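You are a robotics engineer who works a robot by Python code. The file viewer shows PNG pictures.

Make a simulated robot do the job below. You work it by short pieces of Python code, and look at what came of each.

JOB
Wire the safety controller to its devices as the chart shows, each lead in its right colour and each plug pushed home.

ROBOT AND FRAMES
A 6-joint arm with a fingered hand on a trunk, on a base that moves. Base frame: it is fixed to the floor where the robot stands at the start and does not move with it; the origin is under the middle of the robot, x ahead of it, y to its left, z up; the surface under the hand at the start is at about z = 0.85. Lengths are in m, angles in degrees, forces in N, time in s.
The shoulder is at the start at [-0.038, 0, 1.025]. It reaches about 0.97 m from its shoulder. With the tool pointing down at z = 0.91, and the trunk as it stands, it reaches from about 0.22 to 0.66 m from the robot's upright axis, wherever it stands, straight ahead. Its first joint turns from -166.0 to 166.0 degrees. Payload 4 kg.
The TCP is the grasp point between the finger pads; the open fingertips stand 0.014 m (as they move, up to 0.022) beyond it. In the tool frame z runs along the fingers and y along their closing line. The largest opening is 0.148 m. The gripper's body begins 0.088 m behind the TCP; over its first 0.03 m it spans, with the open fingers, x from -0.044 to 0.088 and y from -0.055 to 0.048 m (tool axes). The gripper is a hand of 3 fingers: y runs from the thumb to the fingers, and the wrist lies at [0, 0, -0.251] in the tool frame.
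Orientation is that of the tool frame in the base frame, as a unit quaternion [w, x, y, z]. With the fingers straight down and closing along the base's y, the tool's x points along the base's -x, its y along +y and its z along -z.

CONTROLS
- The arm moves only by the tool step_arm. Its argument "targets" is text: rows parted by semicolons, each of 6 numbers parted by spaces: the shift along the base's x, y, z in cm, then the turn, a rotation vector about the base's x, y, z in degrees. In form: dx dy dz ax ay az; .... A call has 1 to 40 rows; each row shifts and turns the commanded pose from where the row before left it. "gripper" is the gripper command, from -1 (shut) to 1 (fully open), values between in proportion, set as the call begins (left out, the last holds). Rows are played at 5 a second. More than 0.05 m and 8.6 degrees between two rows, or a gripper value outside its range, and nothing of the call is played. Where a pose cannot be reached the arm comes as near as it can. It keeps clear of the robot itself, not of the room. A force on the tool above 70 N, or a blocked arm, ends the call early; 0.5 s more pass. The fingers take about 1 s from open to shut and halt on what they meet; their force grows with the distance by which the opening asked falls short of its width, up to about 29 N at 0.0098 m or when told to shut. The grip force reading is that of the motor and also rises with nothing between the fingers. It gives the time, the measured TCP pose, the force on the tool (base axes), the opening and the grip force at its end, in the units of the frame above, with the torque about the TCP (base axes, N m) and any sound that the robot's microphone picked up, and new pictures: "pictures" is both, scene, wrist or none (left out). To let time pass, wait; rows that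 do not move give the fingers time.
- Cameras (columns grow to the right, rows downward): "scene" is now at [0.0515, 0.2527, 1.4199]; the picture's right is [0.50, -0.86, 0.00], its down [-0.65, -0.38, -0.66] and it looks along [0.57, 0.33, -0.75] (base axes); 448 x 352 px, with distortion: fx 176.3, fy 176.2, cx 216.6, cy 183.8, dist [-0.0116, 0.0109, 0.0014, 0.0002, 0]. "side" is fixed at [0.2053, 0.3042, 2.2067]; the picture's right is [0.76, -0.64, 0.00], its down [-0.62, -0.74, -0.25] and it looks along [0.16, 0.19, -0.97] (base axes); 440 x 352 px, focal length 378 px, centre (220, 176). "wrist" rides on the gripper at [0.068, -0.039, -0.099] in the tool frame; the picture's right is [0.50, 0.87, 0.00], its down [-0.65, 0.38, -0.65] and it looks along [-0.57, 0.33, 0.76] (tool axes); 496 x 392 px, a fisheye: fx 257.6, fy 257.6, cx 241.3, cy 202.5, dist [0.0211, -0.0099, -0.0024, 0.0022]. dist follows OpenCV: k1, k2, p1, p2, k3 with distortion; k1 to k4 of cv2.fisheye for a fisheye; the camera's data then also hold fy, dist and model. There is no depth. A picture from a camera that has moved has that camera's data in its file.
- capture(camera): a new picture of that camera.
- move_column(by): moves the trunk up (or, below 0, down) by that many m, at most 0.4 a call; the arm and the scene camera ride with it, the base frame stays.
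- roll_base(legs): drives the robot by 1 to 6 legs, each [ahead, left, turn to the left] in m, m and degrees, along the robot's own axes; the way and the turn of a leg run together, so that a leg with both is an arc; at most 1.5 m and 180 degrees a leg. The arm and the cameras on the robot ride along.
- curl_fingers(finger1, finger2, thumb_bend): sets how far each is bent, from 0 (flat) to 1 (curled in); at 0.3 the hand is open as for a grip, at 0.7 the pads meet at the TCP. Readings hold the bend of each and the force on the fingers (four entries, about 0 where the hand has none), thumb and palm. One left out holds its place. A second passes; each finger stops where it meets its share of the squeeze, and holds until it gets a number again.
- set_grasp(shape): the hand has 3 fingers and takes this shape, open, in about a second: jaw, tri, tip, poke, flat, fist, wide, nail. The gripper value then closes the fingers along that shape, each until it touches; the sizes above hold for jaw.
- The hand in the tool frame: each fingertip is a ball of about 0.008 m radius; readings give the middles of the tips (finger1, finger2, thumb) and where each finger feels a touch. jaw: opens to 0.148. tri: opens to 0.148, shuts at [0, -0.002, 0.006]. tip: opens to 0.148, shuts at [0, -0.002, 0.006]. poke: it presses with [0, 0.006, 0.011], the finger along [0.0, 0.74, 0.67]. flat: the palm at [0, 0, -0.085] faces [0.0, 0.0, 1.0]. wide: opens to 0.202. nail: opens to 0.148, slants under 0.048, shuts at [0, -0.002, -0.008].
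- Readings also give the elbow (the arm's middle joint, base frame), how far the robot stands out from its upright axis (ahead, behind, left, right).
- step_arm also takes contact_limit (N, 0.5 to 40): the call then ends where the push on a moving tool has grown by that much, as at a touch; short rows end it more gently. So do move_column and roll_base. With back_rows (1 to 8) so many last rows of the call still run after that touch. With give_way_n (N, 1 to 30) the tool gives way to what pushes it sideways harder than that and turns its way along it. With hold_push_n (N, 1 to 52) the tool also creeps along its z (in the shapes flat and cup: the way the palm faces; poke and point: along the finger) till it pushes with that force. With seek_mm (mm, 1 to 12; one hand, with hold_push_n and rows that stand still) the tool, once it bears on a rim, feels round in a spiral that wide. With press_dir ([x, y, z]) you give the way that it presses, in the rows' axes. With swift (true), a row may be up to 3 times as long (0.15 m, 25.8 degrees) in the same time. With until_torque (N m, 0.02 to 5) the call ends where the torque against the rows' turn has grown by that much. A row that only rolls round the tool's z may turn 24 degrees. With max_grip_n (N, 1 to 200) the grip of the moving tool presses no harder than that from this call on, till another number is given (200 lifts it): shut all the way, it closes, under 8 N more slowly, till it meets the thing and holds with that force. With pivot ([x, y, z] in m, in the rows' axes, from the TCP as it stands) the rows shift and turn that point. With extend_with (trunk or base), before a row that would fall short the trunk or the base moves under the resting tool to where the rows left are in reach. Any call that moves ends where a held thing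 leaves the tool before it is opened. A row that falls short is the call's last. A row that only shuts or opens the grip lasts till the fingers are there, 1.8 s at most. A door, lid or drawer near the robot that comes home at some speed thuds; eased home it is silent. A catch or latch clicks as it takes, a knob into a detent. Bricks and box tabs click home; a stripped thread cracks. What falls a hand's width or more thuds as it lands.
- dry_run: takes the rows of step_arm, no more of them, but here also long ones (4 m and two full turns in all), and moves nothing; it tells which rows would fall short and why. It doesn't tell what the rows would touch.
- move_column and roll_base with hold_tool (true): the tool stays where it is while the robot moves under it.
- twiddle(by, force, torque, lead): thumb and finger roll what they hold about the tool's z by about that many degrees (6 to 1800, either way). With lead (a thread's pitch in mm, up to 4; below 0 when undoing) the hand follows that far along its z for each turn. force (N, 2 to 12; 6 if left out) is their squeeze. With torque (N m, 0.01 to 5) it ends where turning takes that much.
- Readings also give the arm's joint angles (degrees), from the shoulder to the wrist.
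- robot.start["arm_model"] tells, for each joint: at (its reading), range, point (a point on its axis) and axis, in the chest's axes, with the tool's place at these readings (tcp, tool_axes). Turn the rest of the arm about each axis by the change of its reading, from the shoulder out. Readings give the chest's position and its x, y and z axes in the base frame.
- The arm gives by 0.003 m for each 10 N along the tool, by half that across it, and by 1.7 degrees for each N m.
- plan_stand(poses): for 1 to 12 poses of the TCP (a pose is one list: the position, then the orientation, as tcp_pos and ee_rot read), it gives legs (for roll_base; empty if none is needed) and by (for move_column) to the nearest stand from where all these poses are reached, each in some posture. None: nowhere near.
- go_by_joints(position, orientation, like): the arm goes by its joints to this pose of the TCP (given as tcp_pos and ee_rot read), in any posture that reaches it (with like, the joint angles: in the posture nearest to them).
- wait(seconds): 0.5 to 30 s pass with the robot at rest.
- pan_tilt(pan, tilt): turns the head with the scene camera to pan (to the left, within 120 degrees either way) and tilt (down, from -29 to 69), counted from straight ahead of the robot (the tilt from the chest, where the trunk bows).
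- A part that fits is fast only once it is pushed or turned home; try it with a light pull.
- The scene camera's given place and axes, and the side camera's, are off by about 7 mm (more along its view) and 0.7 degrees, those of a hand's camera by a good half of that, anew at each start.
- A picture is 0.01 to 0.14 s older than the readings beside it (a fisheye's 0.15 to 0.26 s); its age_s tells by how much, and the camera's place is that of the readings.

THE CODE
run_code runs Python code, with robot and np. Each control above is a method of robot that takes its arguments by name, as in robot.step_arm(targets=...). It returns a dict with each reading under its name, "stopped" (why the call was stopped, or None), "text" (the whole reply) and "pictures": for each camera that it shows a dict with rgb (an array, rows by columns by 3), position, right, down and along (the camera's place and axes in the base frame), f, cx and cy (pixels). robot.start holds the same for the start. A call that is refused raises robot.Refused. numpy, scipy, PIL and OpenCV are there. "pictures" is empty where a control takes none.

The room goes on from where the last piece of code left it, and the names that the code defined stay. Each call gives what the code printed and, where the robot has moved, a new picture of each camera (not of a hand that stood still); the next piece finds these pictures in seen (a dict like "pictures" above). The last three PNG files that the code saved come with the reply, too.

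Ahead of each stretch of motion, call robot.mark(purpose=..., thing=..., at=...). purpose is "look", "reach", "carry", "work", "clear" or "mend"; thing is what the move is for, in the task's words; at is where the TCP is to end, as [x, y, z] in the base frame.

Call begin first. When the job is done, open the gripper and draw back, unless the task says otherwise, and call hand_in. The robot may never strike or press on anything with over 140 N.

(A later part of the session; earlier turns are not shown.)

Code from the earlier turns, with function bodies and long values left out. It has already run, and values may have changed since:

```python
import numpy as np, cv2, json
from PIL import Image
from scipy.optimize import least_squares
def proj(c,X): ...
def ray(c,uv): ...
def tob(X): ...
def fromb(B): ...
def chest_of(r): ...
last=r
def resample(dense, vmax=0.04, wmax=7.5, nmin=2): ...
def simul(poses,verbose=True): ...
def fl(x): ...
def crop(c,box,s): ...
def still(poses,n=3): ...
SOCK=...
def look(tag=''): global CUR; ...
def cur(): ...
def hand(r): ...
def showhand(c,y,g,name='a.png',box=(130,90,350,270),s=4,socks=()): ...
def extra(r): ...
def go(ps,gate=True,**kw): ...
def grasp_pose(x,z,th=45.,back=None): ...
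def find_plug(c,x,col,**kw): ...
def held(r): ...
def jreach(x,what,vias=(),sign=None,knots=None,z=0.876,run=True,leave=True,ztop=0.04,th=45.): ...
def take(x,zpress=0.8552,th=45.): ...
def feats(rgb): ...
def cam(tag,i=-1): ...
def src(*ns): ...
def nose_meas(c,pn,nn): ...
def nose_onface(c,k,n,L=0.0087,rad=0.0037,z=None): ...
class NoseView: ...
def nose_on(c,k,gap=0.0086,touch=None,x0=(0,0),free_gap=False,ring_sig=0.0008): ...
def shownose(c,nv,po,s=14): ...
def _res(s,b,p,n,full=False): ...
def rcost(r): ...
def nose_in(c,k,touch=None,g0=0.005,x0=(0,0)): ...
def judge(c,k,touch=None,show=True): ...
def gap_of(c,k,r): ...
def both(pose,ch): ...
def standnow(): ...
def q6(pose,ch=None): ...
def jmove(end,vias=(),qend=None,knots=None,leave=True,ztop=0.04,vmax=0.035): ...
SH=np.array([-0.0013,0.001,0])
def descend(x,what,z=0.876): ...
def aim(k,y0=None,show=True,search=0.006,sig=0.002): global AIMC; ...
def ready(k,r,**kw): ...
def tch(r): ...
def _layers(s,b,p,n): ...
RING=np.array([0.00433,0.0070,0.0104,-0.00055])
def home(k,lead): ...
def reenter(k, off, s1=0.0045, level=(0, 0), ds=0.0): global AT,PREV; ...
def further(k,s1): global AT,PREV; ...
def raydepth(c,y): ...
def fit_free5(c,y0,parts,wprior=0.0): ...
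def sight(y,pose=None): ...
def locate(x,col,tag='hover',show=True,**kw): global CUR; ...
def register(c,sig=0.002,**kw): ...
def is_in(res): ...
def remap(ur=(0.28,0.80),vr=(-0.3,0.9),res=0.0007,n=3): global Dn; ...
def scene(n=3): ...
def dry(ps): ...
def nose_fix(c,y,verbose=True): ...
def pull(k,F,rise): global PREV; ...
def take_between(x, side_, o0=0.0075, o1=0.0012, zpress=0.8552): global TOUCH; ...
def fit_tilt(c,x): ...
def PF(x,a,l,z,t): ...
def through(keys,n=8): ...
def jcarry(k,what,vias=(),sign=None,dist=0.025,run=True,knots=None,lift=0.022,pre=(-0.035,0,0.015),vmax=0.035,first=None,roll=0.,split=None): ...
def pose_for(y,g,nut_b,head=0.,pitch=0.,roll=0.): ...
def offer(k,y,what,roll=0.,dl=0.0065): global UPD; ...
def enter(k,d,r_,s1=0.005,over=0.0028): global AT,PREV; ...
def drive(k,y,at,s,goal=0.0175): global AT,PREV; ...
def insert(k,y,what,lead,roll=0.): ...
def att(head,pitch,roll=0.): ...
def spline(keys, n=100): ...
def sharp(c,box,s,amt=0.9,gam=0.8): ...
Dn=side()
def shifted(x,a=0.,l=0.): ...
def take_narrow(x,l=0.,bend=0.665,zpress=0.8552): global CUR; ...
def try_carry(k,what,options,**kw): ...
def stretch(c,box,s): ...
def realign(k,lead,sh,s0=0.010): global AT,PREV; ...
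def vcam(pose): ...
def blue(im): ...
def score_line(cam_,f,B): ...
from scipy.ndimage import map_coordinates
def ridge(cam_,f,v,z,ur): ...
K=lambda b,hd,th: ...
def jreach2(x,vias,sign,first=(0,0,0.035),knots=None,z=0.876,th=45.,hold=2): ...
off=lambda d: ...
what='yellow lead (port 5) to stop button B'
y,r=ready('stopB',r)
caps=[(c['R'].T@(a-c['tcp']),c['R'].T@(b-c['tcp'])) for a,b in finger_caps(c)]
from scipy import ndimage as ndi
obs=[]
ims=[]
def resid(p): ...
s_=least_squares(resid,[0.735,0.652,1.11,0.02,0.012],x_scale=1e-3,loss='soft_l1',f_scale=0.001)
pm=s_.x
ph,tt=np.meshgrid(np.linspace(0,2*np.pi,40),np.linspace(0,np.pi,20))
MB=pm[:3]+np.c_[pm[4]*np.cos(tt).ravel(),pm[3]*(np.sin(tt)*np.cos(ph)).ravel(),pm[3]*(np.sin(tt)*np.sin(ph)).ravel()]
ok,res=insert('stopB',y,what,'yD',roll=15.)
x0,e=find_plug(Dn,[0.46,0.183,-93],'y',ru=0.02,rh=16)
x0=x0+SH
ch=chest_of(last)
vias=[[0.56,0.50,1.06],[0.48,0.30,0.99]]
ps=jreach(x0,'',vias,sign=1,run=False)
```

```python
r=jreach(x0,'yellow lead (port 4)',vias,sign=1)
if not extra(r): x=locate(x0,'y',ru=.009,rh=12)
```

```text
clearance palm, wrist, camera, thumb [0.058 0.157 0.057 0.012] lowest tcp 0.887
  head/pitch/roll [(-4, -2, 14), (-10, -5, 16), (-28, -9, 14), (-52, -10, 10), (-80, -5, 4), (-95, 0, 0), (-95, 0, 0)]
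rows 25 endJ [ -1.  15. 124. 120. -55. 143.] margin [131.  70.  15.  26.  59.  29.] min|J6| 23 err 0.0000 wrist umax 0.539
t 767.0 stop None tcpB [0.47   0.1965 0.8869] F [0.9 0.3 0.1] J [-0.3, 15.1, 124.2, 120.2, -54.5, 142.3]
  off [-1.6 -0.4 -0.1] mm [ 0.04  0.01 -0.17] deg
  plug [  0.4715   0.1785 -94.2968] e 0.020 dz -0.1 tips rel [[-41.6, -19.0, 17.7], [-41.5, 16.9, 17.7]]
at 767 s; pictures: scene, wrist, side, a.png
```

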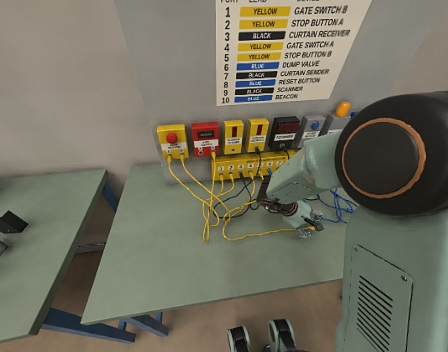

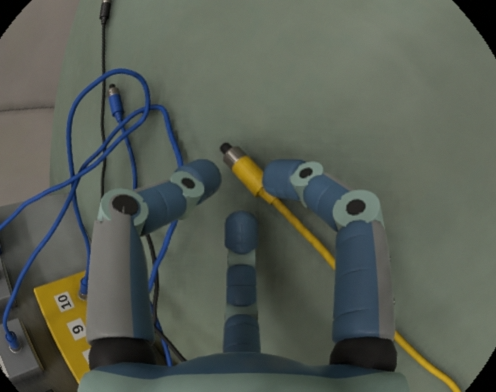

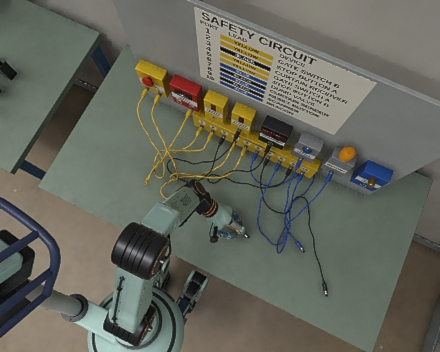

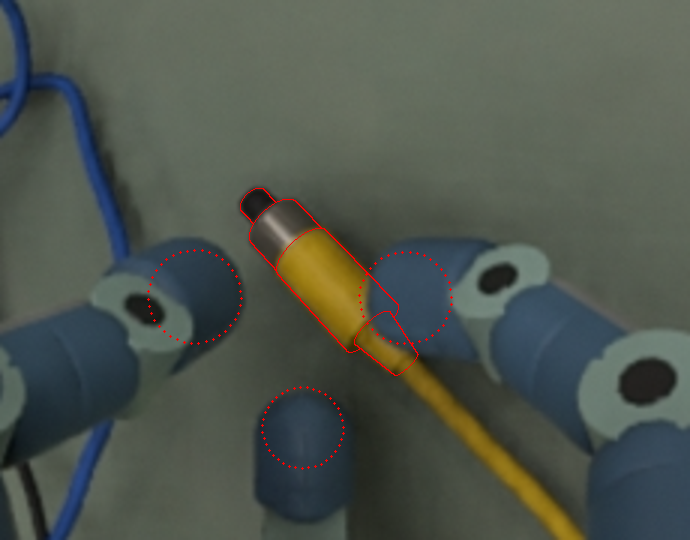

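```python
r=take(x); print(held(r))
what='yellow lead (port 4) to gate switch A'
if held(r):
    r=try_carry('gateA',what,[([[0.485,0.24,0.96],[0.53,0.40,1.04],[0.59,0.525,1.06]],None),([[0.50,0.23,0.96],[0.55,0.40,1.05],[0.60,0.525,1.06]],[[0.5,122,-50,112]])],sign=1,vmax=0.03)
    y,r=ready('gateA',r)
```

```text
t 768.7 stop None tcpB [0.4724 0.1968 0.8683] F [0.6 0.3 8.5] J [-0.4, 17.6, 124.7, 117.8, -52.8, 145.4]
  off [-0.5  0.8  2.1] mm [ 0.02  0.11 -0.16] deg
  pressed [4.2, 2.8] stop None
open 0.0112 grip 4.1 bend [0.7, 0.69, 0.63] ff [4.2, 4.4, 0.1, 0.1, 0.0, 0.1] tips [[0.0072, 0.0027, 0.0042], [-0.0112, 0.0044, 0.0041], [0.0, -0.021, 0.0057]] touch [[0.0026, 0.003, 0.0054], [-0.0041, 0.0041, 0.0061], None] tq [0.05, -0.02, -0.03]
open 0.0077 grip 9.3 bend [0.72, 0.7, 0.63] ff [8.8, 9.1, 0.0, 0.0, 0.1, 0.1] tips [[0.0078, -0.0002, 0.0024], [-0.0099, 0.0012, 0.0037], [0.0, -0.021, 0.0057]] touch [[0.003, -0.0006, 0.0049], [-0.005, 0.0003, 0.0052], None] tq [0.02, -0.03, -0.03]
True
  clearance palm, wrist, camera, thumb [0.094 0.195 0.088 0.047] lowest tcp 0.879
  head/pitch/roll [(-94, 0, 0), (-80, -3, 4), (-62, -5, 7), (-43, -5, 9), (-25, -4, 8), (-9, -2, 5), (0, 0, 1), (0, 0, 0)]
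rows 24 endJ [-26.   6. 106. 124. -26.  68.] margin [134.  70.  15.  40.  61.  28.] min|J6| 26 err 0.0000 wrist umax 0.501
  DRY: every row is in reach
  clearance palm, wrist, camera, thumb [0.094 0.195 0.088 0.047] lowest tcp 0.879
  head/pitch/roll [(-94, 0, 0), (-80, -3, 4), (-62, -5, 7), (-43, -5, 9), (-25, -4, 8), (-9, -2, 5), (0, 0, 1), (0, 0, 0)]
rows 24 endJ [-26.   6. 106. 124. -26.  68.] margin [134.  70.  15.  40.  61.  28.] min|J6| 26 err 0.0000 wrist umax 0.501
t 775.4 stop None tcpB [0.6758 0.5505 1.0489] F [-1.  -0.8  0. ] J [-25.6, 5.6, 106.2, 125.5, -25.0, 66.6]
  off [-2.3  0.8  0.7] mm [0.46 0.13 0.41] deg
open 0.0073 grip 8.2 bend [0.72, 0.7, 0.63] ff [8.5, 8.4, 0.0, 0.0, 0.2, 0.0] tips [[0.0077, -0.0004, 0.0021], [-0.0099, 0.0012, 0.0037], [0.0, -0.021, 0.0057]] touch [[0.0018, -0.0004, 0.0036], [-0.005, 0.001, 0.0045], None] tq [0.0, 0.0, 0.03]
  panel shift [-2.2  0.6  2.4] {}
  in hand: nut [41.6  3.3 -3.9] yaw,pitch [2.5 1. ] ahead of touch 38.9 axis off touch [ 0.  -1.5] tip [50.1  3.7 -3.7] e 0.029
  nose off px [-0.34  0.36 -0.18] -> mm side, along [ 0.31 -0.02] n 22 res 0.12
  y [41.6  3.5 -3.7] [2.9 1.2] tip-socket [-29.1   2.8   5.3] dir [0.998 0.059 0.019] nut-tips [39.8  2.4 -1.4]
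at 775 s; pictures: scene, wrist, side, a.png
```

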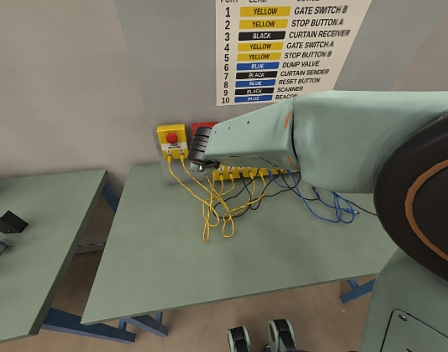

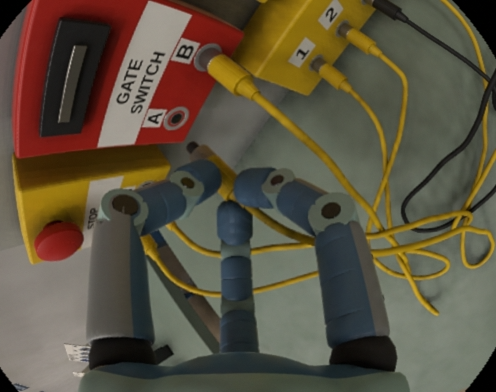

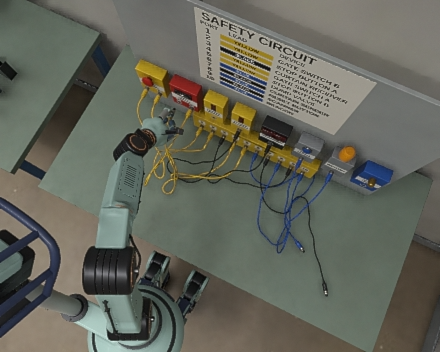

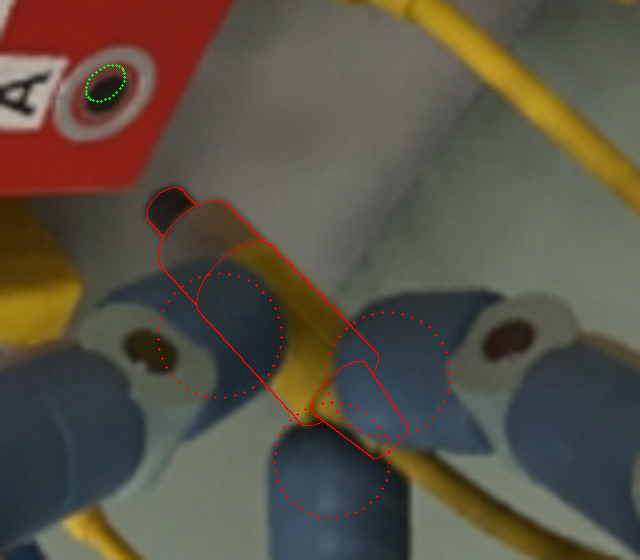

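```python
def ring_fit(c,k,chan=lambda a:a[...,1],search=0.004,mask=None):
    f=chan(c['rgb'].astype(float)); th=np.linspace(0,2*np.pi,48,endpoint=False); best=None
    def sc(dv,dz):
        out=[]
        for rad in(0.0062,0.0080,0.0094,0.0116):
            uv=proj(c,fromb(SOCK[k]+[RING[3],dv,dz]+np.c_[0*th,rad*np.cos(th),rad*np.sin(th)])); out.append(map_coordinates(f,[uv[:,1],uv[:,0]],order=1))
        e=out[1]+out[2]-out[0]-out[3]; return np.mean(np.clip(e,-100,np.percentile(e,70)))
    for step,rng in((0.0005,search),(0.0001,0.0006)):
        c0=best[1:] if best else (0,0); g=np.arange(-rng,rng+1e-9,step); best=max((sc(c0[0]+a,c0[1]+b),c0[0]+a,c0[1]+b) for a in g for b in g)
    return best
b=ring_fit(AIMC,'gateA'); print(b)
for kk in SOCK: SOCK[kk]=SOCK[kk]+[0,b[1],b[2]]
showhand(AIMC,y,'T','a.png',box=(150,95,310,235),s=4,socks=[SOCK['gateA']])
d,d2,r_=offer('gateA',y,what); print(ring_fit(cam('offer gateA'),'gateA',search=0.002))
```

```text
(np.float64(101.03939181460096), np.float64(0.0021000000000000003), np.float64(-0.0004999999999999997))
rows 9 endJ [-26.   9. 100. 129. -29.  65.] margin [138.  90.  41.  35.  86. 105.] min|J6| 25 err 0.0000 wrist umax 0.527
t 777.3 stop None tcpB [0.7016 0.5478 1.0493] F [ 0.4 -0.2 -1.7] J [-25.4, 9.7, 99.6, 129.0, -29.4, 64.5]
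  off [ 1.5 -1.7  0.6] mm [-0.32  0.06 -0.15] deg
  F [ 0.1 -0.2  0.1]
  panel shift [-2.2  2.7  1.9] {}
  tip-socket [-3.8 -2.9  3.2] off the sight line: by the earlier fit [-0.06 -0.98] seen now [-0.66 -0.21] ring [ 0.7 -1.6] cost 0.646
(np.float64(57.22410369154392), np.float64(0.00010000000000000037), np.float64(-0.0008999999999999997))
at 777 s; pictures: scene, wrist, side, a.png, c.png
```

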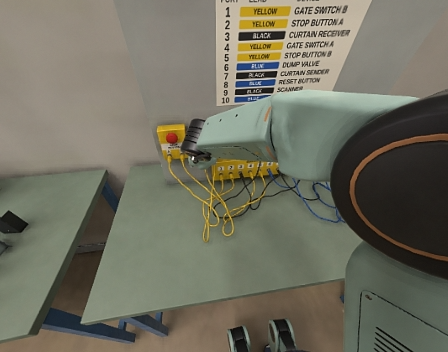

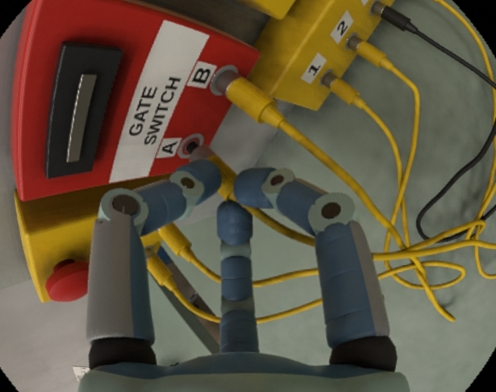

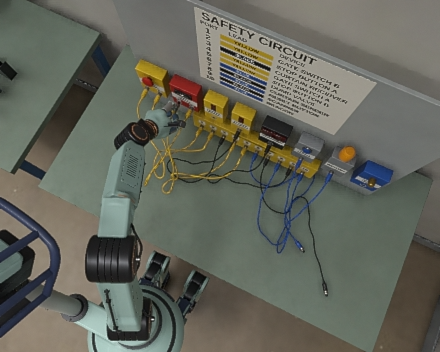

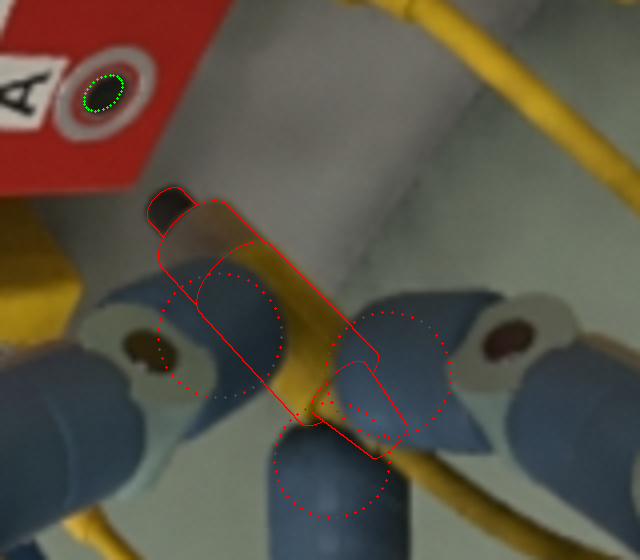

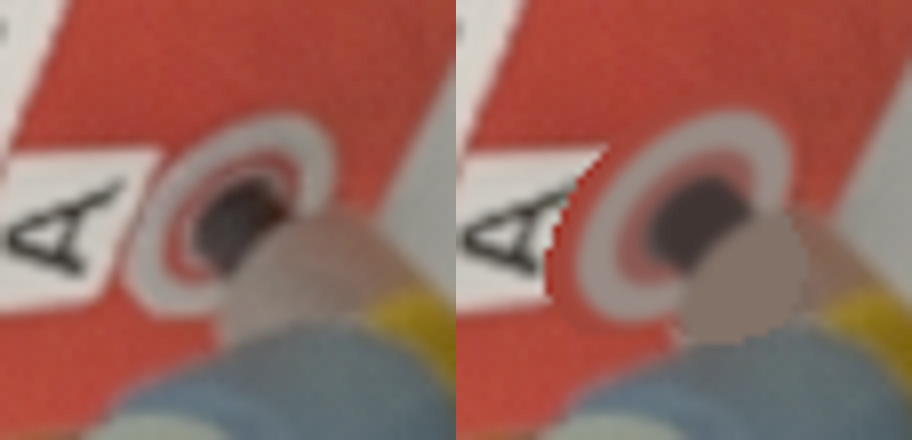

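```python
res=enter('gateA',0.4*(d-[0,0.0004,-0.0012])+0.6*d2,r_); print(res)
import shutil; shutil.copy('a.png','b.png')
if is_in(res): home('gateA','yC')
```

```text
t 779.6 stop None tcpB [0.708  0.5528 1.0434] F [-6.2 -1.  -0.1] J [-25.5, 11.2, 98.0, 129.4, -29.7, 64.1]
  off [-1.1 -0.3 -1.1] mm [-0.07  0.17  0.07] deg
  force [-6.1 -0.7 -0.4] [12.1, 9.8]
  on rim: ring [-0.4 -0.8] nose off [-0.93  4.03] cost 0.710 | in hole: gap 5.8 cost 0.590
(array([-0.0009,  0.004 ]), np.float64(0.0057562245723509), 0.7097613797736271, 0.5897247236024288, np.float64(6.088170130794715))
t 781.1 stop None tcpB [0.7176 0.5532 1.0493] F [-14.1  -0.9  -0.3] J [-25.0, 12.4, 95.5, 131.9, -30.4, 61.2]
  off [-3.9  0.1  1.7] mm [-0.    0.34 -0.01] deg
  push 14.1 N snap [14.2, 10.8, 0.0, 0.0, 0.0, 0.0]
t 782.2 stop None tcpB [0.7121 0.5527 1.0446] F [ 4.4 -0.5 -0.6] J [-25.3, 11.5, 97.7, 129.3, -29.4, 64.1]
  off [ 2.8 -0.4  1.1] mm [-0.09 -0.01  0.  ] deg
  pull 3.8 N None
  HOME
at 782 s; pictures: scene, wrist, side, b.png, a.png
```

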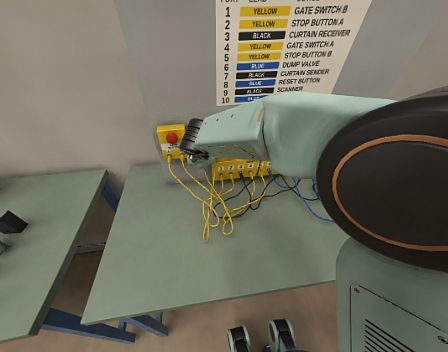

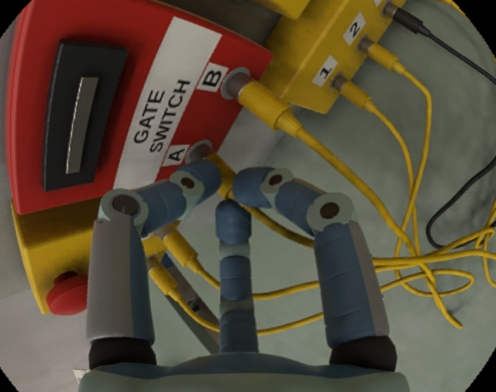

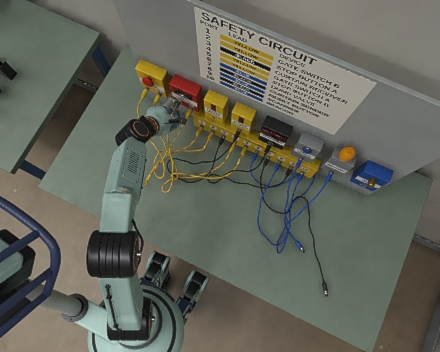

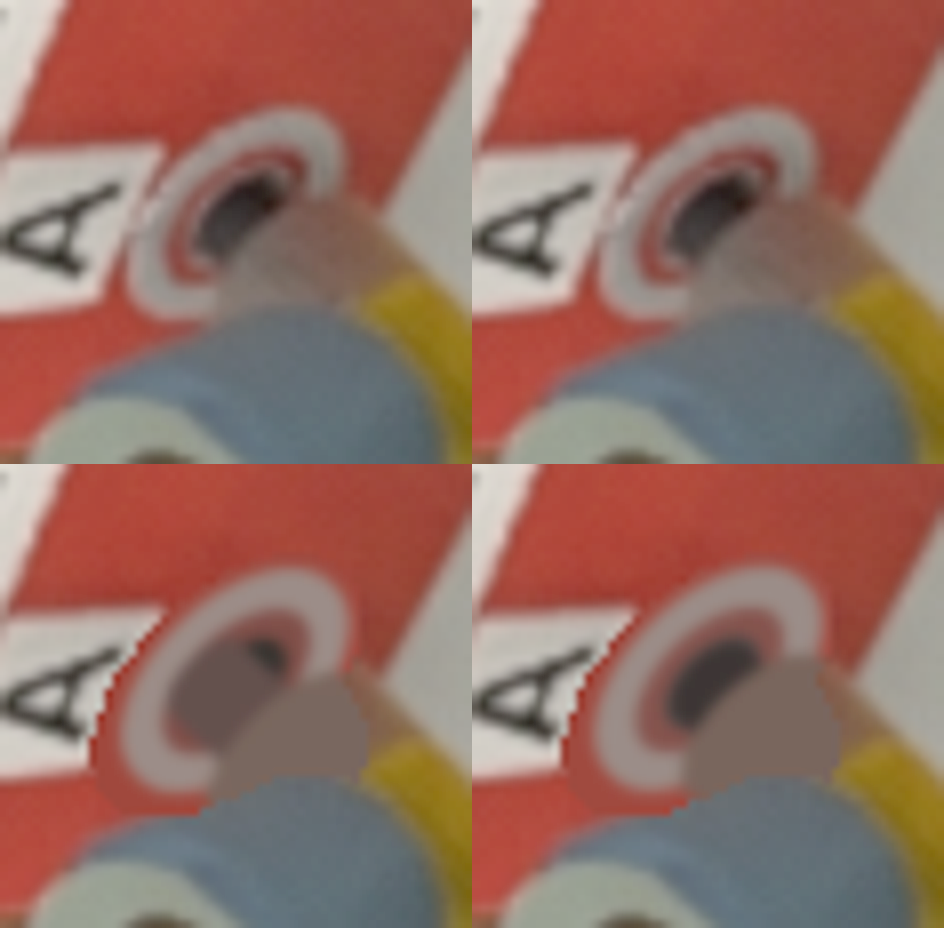

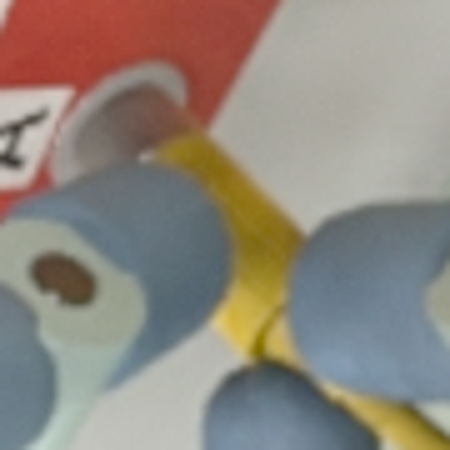

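```python
remap(ur=(0.38,0.80),vr=(-0.22,0.45),res=0.0005,n=5)
c=cam('hover'); Image.fromarray(sharp(c,(0,40,220,392),4)).save('b.png')
x0,e=find_plug(Dn,[0.52,-0.015,-122],'b',ru=0.01,rh=16); x0=x0+SH; print(x0,e)
xk,e=find_plug(Dn,[0.43,-0.15,-149],'k',ru=0.012,rh=16); xk=xk+SH; print(xk,e)
ch=chest_of(last)
for x_ in(x0,xk): print(both(grasp_pose(x_,0.876),ch))
```

```text
[   0.519    -0.0166 -120.3988] 0.018292675355226093
[   0.4261   -0.1522 -148.0416] 0.017334737588481745
[23, 35, 86, -46, 65, -56] | [134, -65, 124] 
[40, 49, 60, -36, 80, -61] | [144, -80, 119]
at 782 s; pictures: a.png, b.png
```

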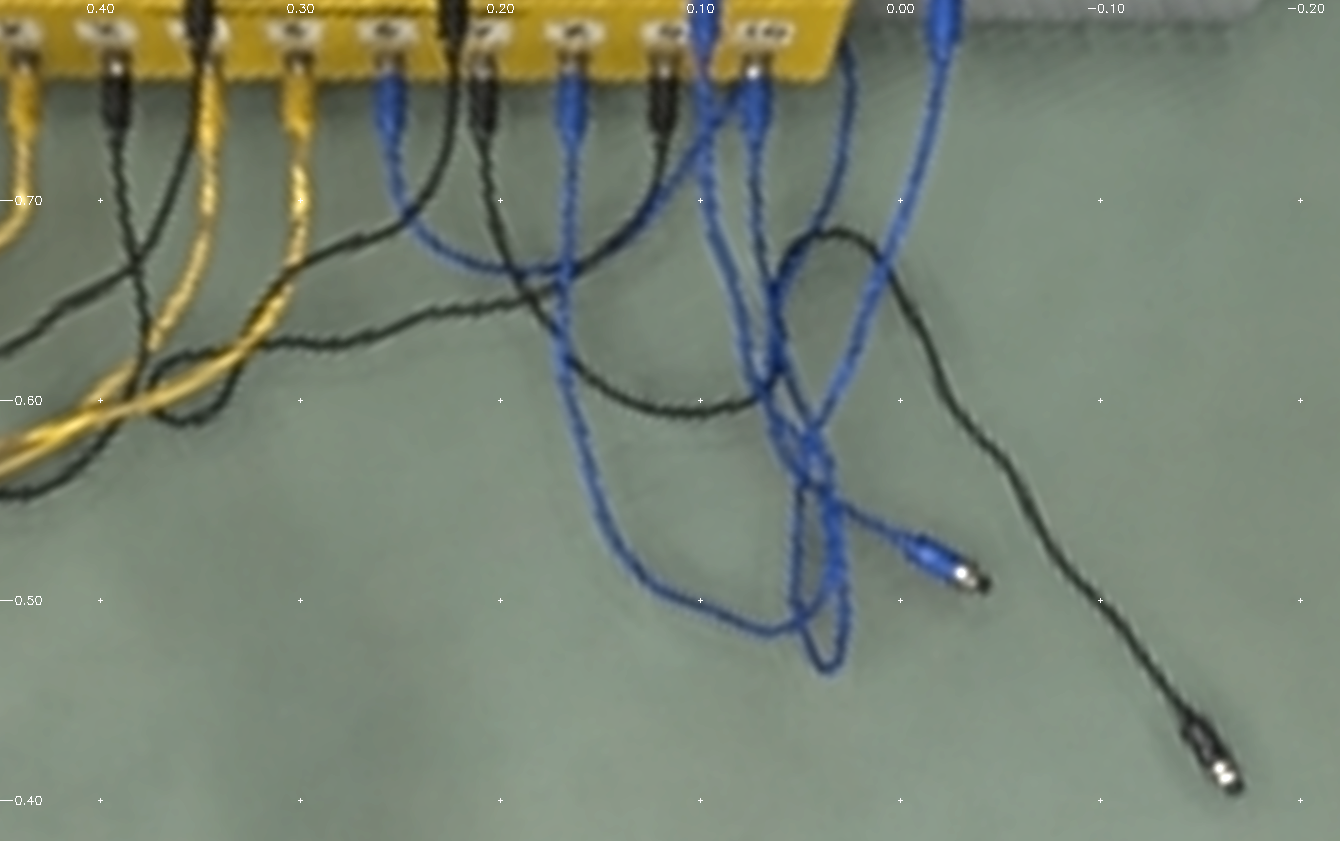

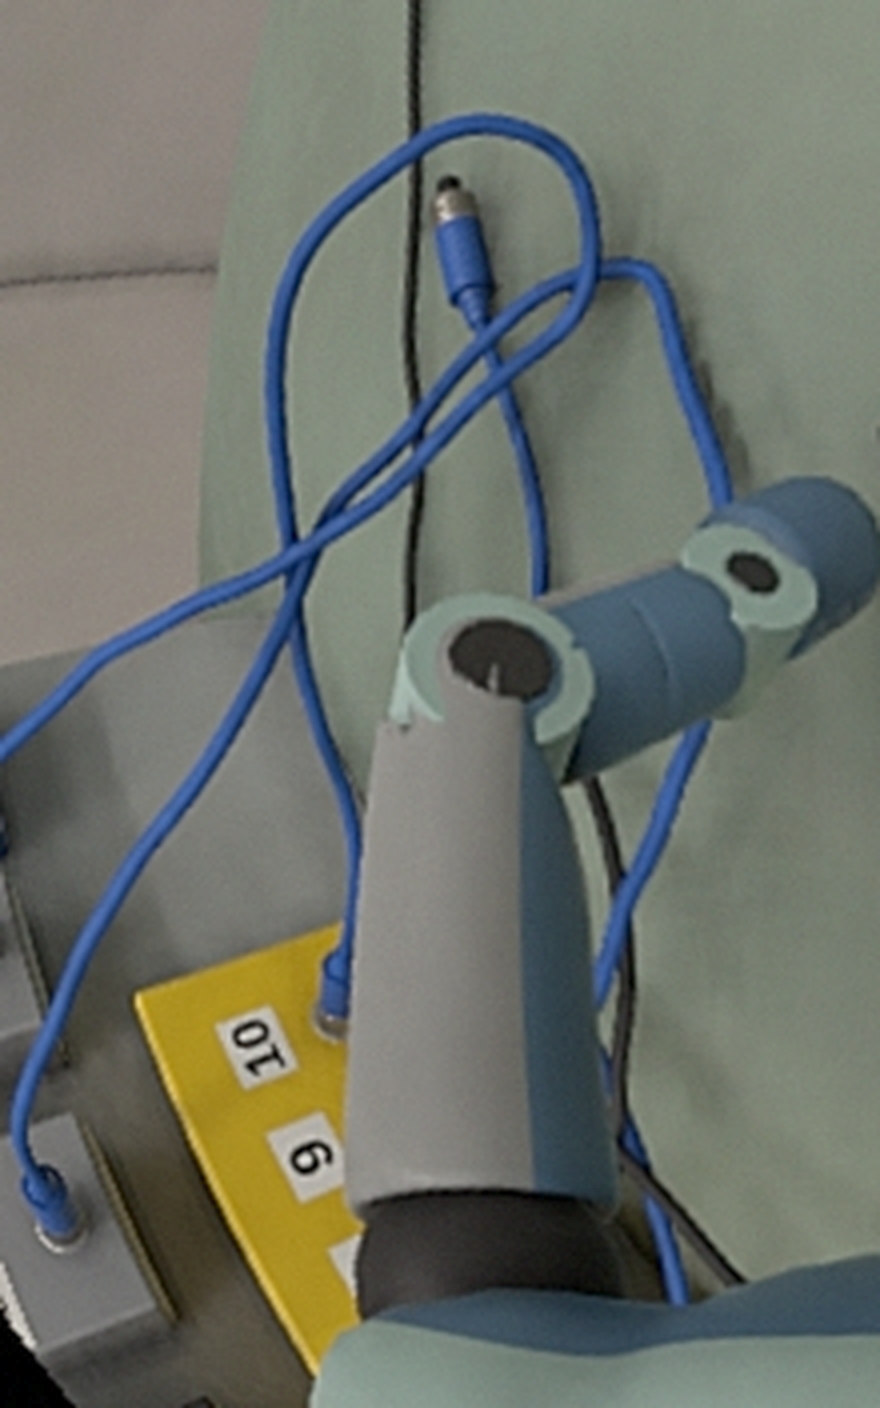

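```python
xb=x0.copy(); x0=xk.copy()
vias=[[0.57,0.40,1.08],[0.48,0.08,1.02]]
ps=jreach(x0,'',vias,sign=1,run=False)
if dry(ps):
    r=jreach(x0,'black lead (port 7)',vias,sign=1)
    if not extra(r): x=locate(x0,'k',ru=.009,rh=12)
for x_ in([0.36,0.10,-150],[0.36,0.10,-170],[0.36,0.10,170],[0.37,0.0,-160]): print(x_,both(grasp_pose(x_,0.876),ch))
```

```text
clearance palm, wrist, camera, thumb [0.058 0.104 0.055 0.012] lowest tcp 0.887
  head/pitch/roll [(-3, -1, 0), (-10, -4, 1), (-31, -7, 1), (-59, -9, -2), (-89, -7, -6), (-116, -4, -6), (-139, -1, 0), (-148, 0, 0)]
rows 32 endJ [ 40.  49.  60. 144. -80. 119.] margin [123.  69.  30.  20.  34.  53.] min|J6| 30 err 0.0000 wrist umax 0.592
  DRY: every row is in reach
  clearance palm, wrist, camera, thumb [0.058 0.104 0.055 0.012] lowest tcp 0.887
  head/pitch/roll [(-3, -1, 0), (-10, -4, 1), (-31, -7, 1), (-59, -9, -2), (-89, -7, -6), (-116, -4, -6), (-139, -1, 0), (-148, 0, 0)]
rows 32 endJ [ 40.  49.  60. 144. -80. 119.] margin [123.  69.  30.  20.  34.  53.] min|J6| 30 err 0.0000 wrist umax 0.592
t 788.7 stop None tcpB [ 0.4414 -0.1445  0.8863] F [-0.7 -0.2  0.2] J [40.4, 49.4, 60.4, 143.8, -79.6, 119.4]
  off [ 0.5 -1.5 -0.7] mm [ 0.06 -0.02  0.09] deg
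  plug [   0.4268   -0.1549 -145.0045] e 0.016 dz 1.2 tips rel [[-42.7, -18.2, 16.9], [-40.9, 18.2, 16.7]]
[0.36, 0.1, -150] [22, 23, 109, -32, 71, -33] | [148, -71, 147] 
[0.36, 0.1, -170] [28, 29, 99, -22, 80, -28] | [158, -80, 152] 
[0.36, 0.1, 170] [34, 34, 91, -12, 88, -21] | [168, -88, 159] 
[0.37, 0.0, -160] [34, 34, 90, -30, 77, -40] | [150, -77, 140]
at 789 s; pictures: scene, wrist, side, a.png
```

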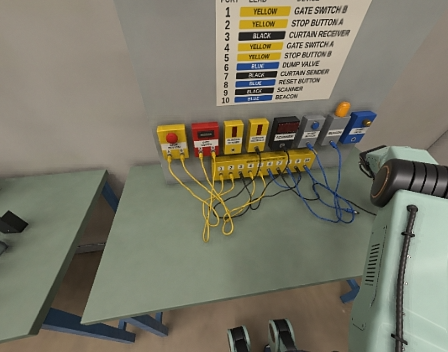

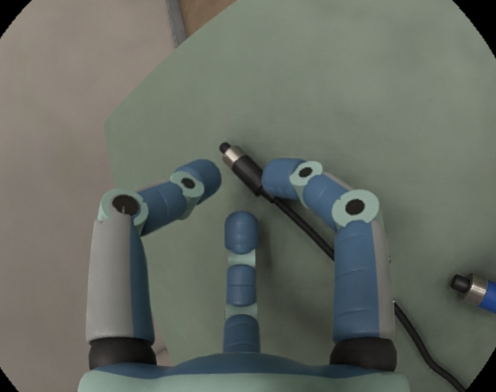

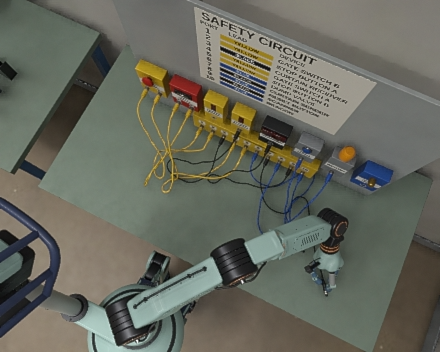

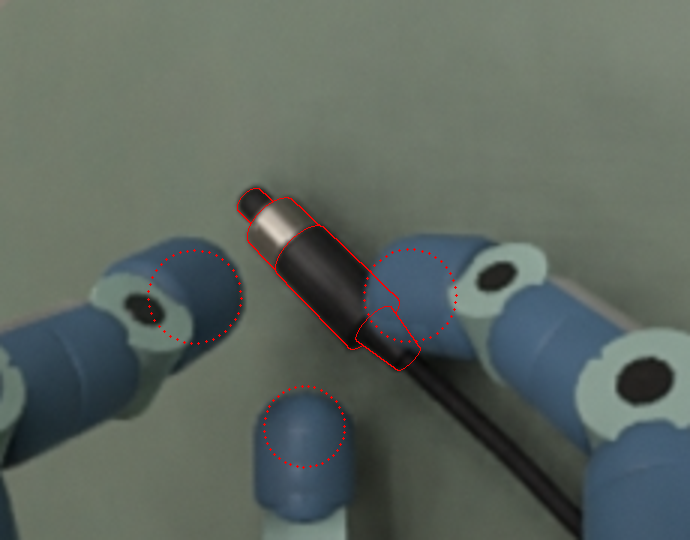

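```python
r=take(x); print(held(r))
if held(r):
    p,R=cur(); keys=[(tob(p),R),K([0.443,-0.142,0.885],-145,45),K([0.425,-0.10,0.955],-149,45),K([0.398,-0.02,0.975],-154,45),K([0.385,0.05,0.95],-158,45),K([0.38,0.095,0.89],-160,45),K([0.38,0.10,0.860],-160,45)]
    ps=still(resample(spline(keys),vmax=0.028,wmax=5),2); simul(ps)
    if dry(ps):
        robot.mark(purpose="carry",thing="black lead (port 7), laid over to undo its twist with the blue lead",at=fl(ps[-1][0]))
        r=go(ps); hand(r); c=look('relay k'); Image.fromarray(sharp(c,(0,0,496,392),3)).save('c.png')
        remap(ur=(0.30,0.80),vr=(-0.22,0.45),res=0.0006,n=3); S=scene(3); Image.fromarray(sharp(S,(250,150,420,270),7)).save('b.png')
```

```text
t 790.4 stop None tcpB [ 0.4399 -0.1422  0.8682] F [0.7 0.7 6.7] J [39.9, 48.8, 64.8, 142.2, -75.0, 120.2]
  off [-1.2  2.6  2. ] mm [ 0.03 -0.28  0.25] deg
  pressed [3.5, 3.3] stop None
open 0.0118 grip 3.9 bend [0.7, 0.7, 0.63] ff [3.8, 3.9, 0.0, 0.1, 0.0, 0.0] tips [[0.0095, 0.0039, 0.0043], [-0.0105, 0.0043, 0.0047], [0.0, -0.021, 0.0057]] touch [[0.0044, 0.0028, 0.0052], [-0.0038, 0.0045, 0.006], None] tq [-0.01, 0.0, 0.0]
open 0.0089 grip 9.0 bend [0.71, 0.71, 0.63] ff [8.8, 8.5, 0.1, 0.0, 0.0, 0.0] tips [[0.0097, -0.0001, 0.0029], [-0.0094, 0.0001, 0.0034], [0.0, -0.021, 0.0057]] touch [[0.0043, 0.0002, 0.005], [-0.0048, 0.0012, 0.0046], None] tq [0.02, 0.0, -0.01]
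True
rows 18 endJ [ 25.  28. 103. 153. -74. 150.] margin [124.  70.  44.  11.  31.  22.] min|J6| 74 err 0.0000 wrist umax 0.587
  DRY: every row is in reach
rows 18 endJ [ 25.  28. 103. 153. -74. 150.] margin [124.  70.  44.  11.  31.  22.] min|J6| 74 err 0.0000 wrist umax 0.587
t 796.0 stop None tcpB [0.376  0.1004 0.8701] F [ 0.8 -1.  -0.3] J [24.9, 28.4, 103.6, 152.3, -74.3, 150.2]
  off [-2.1  1.1 -0.9] mm [-0.36  0.32  0.09] deg
open 0.0091 grip 8.5 bend [0.71, 0.71, 0.63] ff [8.8, 8.3, 0.0, 0.0, 0.0, 0.0] tips [[0.0099, 0.0008, 0.0028], [-0.0094, 0.0001, 0.0034], [0.0, -0.021, 0.0057]] touch [[0.0039, 0.0013, 0.0053], [-0.0037, 0.0001, 0.0046], None] tq [0.01, -0.02, 0.02]
at 796 s; pictures: scene, wrist, side, c.png, a.png, b.png
```

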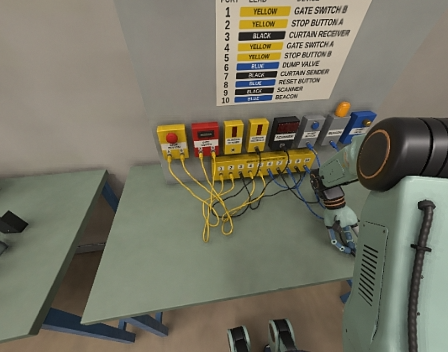

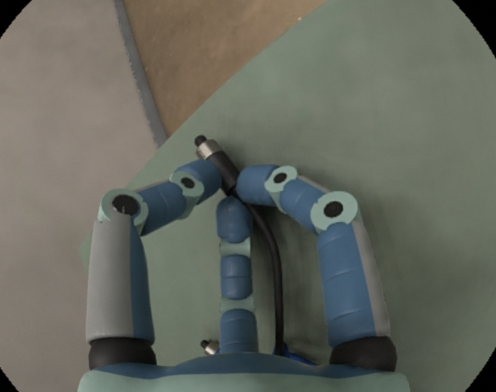

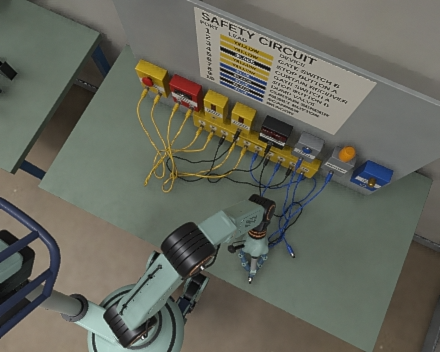

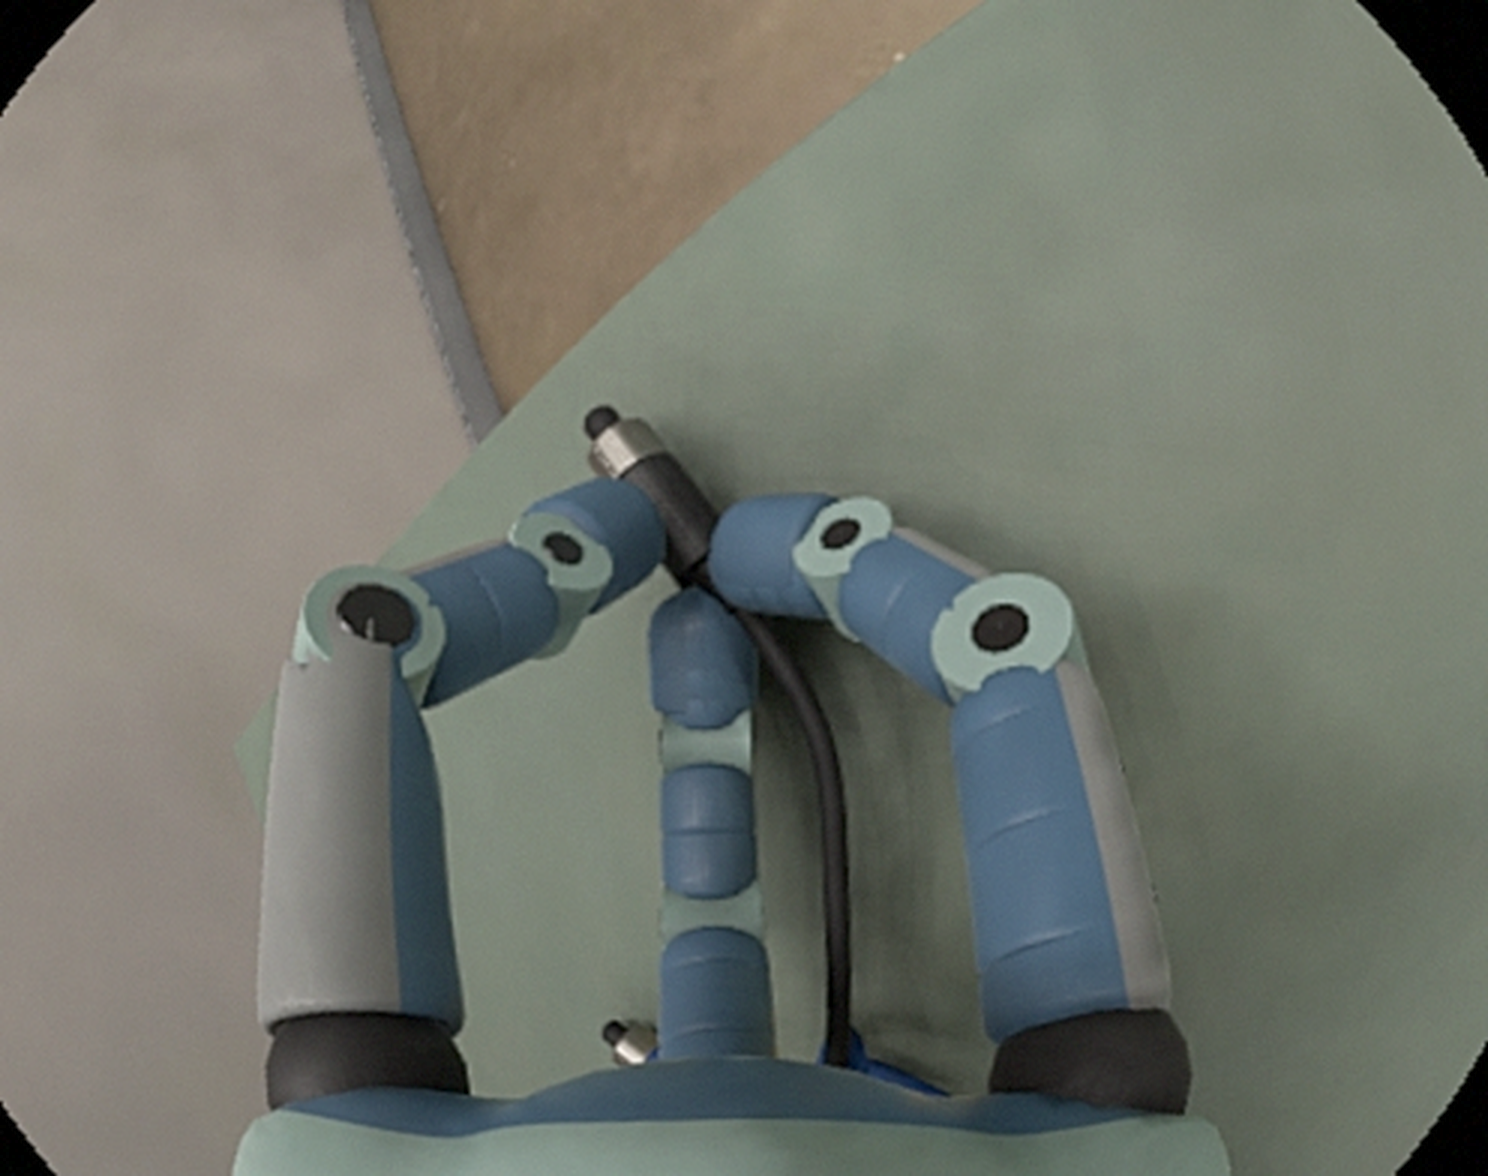

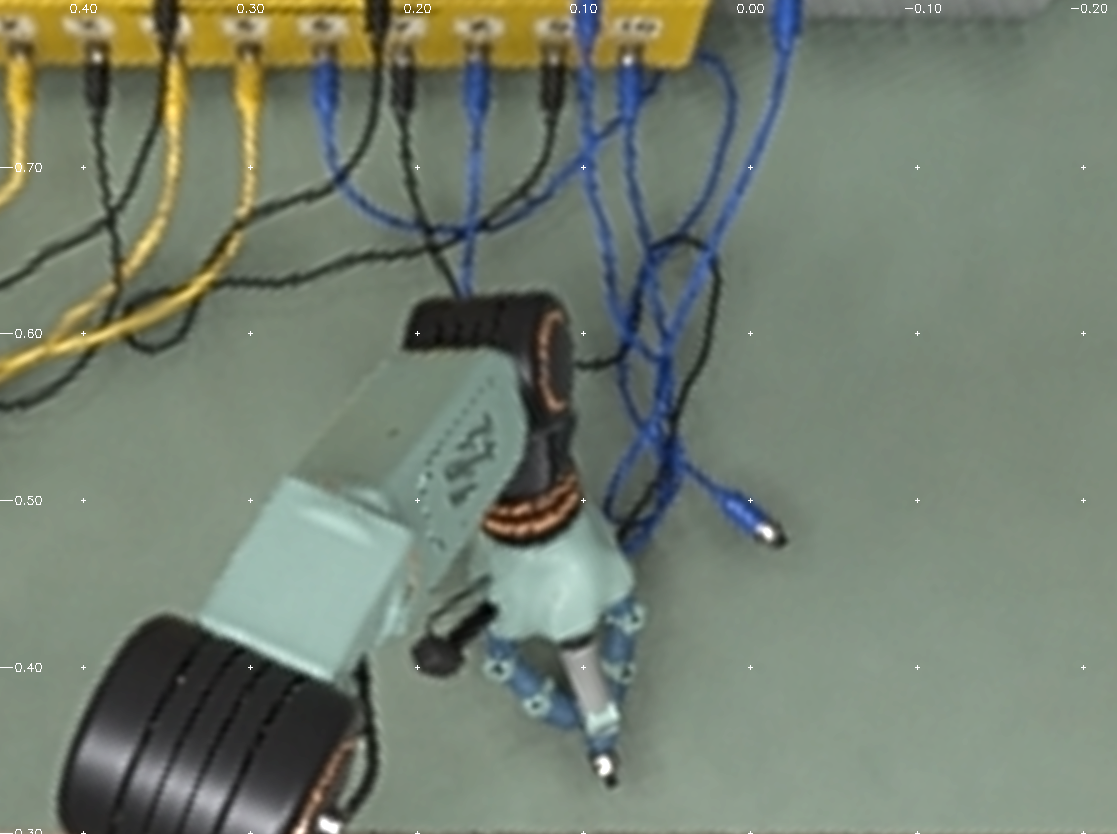

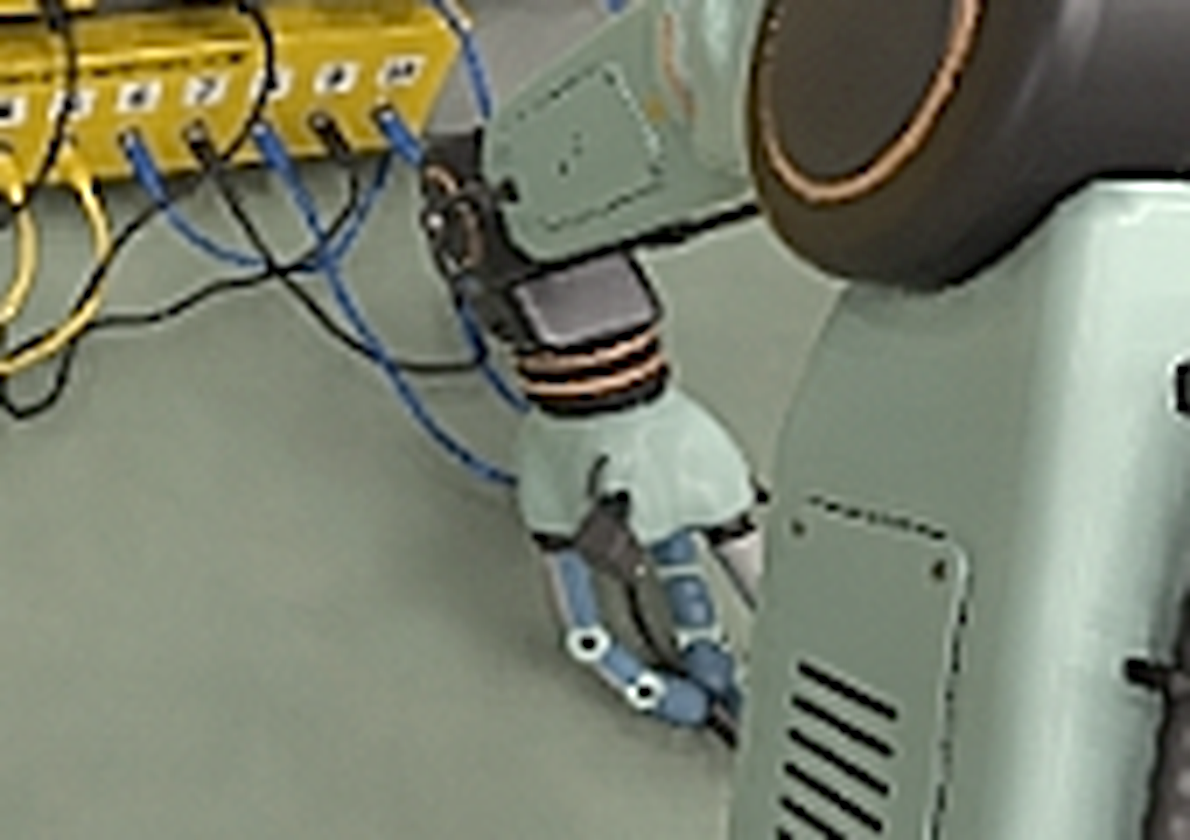

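```python
p,R=cur(); keys=[(tob(p),R),K([0.382,0.125,0.868],-158,45),K([0.388,0.165,0.868],-155,45),K([0.395,0.19,0.859],-152,45)]
ps=still(resample(spline(keys),vmax=0.022,wmax=5),2); simul(ps)
if dry(ps):
    robot.mark(purpose="carry",thing="black lead (port 7), laid over to undo its twist with the blue lead",at=fl(ps[-1][0]))
    r=go(ps); hand(r); c=look('relay k2')
    remap(ur=(0.30,0.80),vr=(-0.22,0.45),res=0.0005,n=4); S=scene(3); Image.fromarray(sharp(S,(250,150,420,270),7)).save('b.png')
```

```text
rows 8 endJ [ 12.  25. 110. 153. -73. 156.] margin [140.  90.  37.  10.  41.  16.] min|J6| 73 err 0.0000 wrist umax 0.550
  DRY: every row is in reach
rows 8 endJ [ 12.  25. 110. 153. -73. 156.] margin [140.  90.  37.  10.  41.  16.] min|J6| 73 err 0.0000 wrist umax 0.550
t 798.1 stop None tcpB [0.3922 0.1898 0.87  ] F [ 0.1  0.4 -0.6] J [12.3, 24.6, 109.9, 154.0, -73.4, 155.4]
  off [-1.1  0.7 -0. ] mm [ 0.34 -0.01 -0.46] deg
open 0.0092 grip 8.1 bend [0.71, 0.71, 0.63] ff [8.7, 8.3, 0.1, 0.0, 0.1, 0.0] tips [[0.0099, 0.0008, 0.0028], [-0.0094, 0.0001, 0.0034], [0.0, -0.021, 0.0057]] touch [[0.0049, -0.0001, 0.0064], [-0.0047, 0.0007, 0.0053], None] tq [-0.03, 0.0, 0.0]
at 798 s; pictures: scene, wrist, side, a.png, b.png
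```

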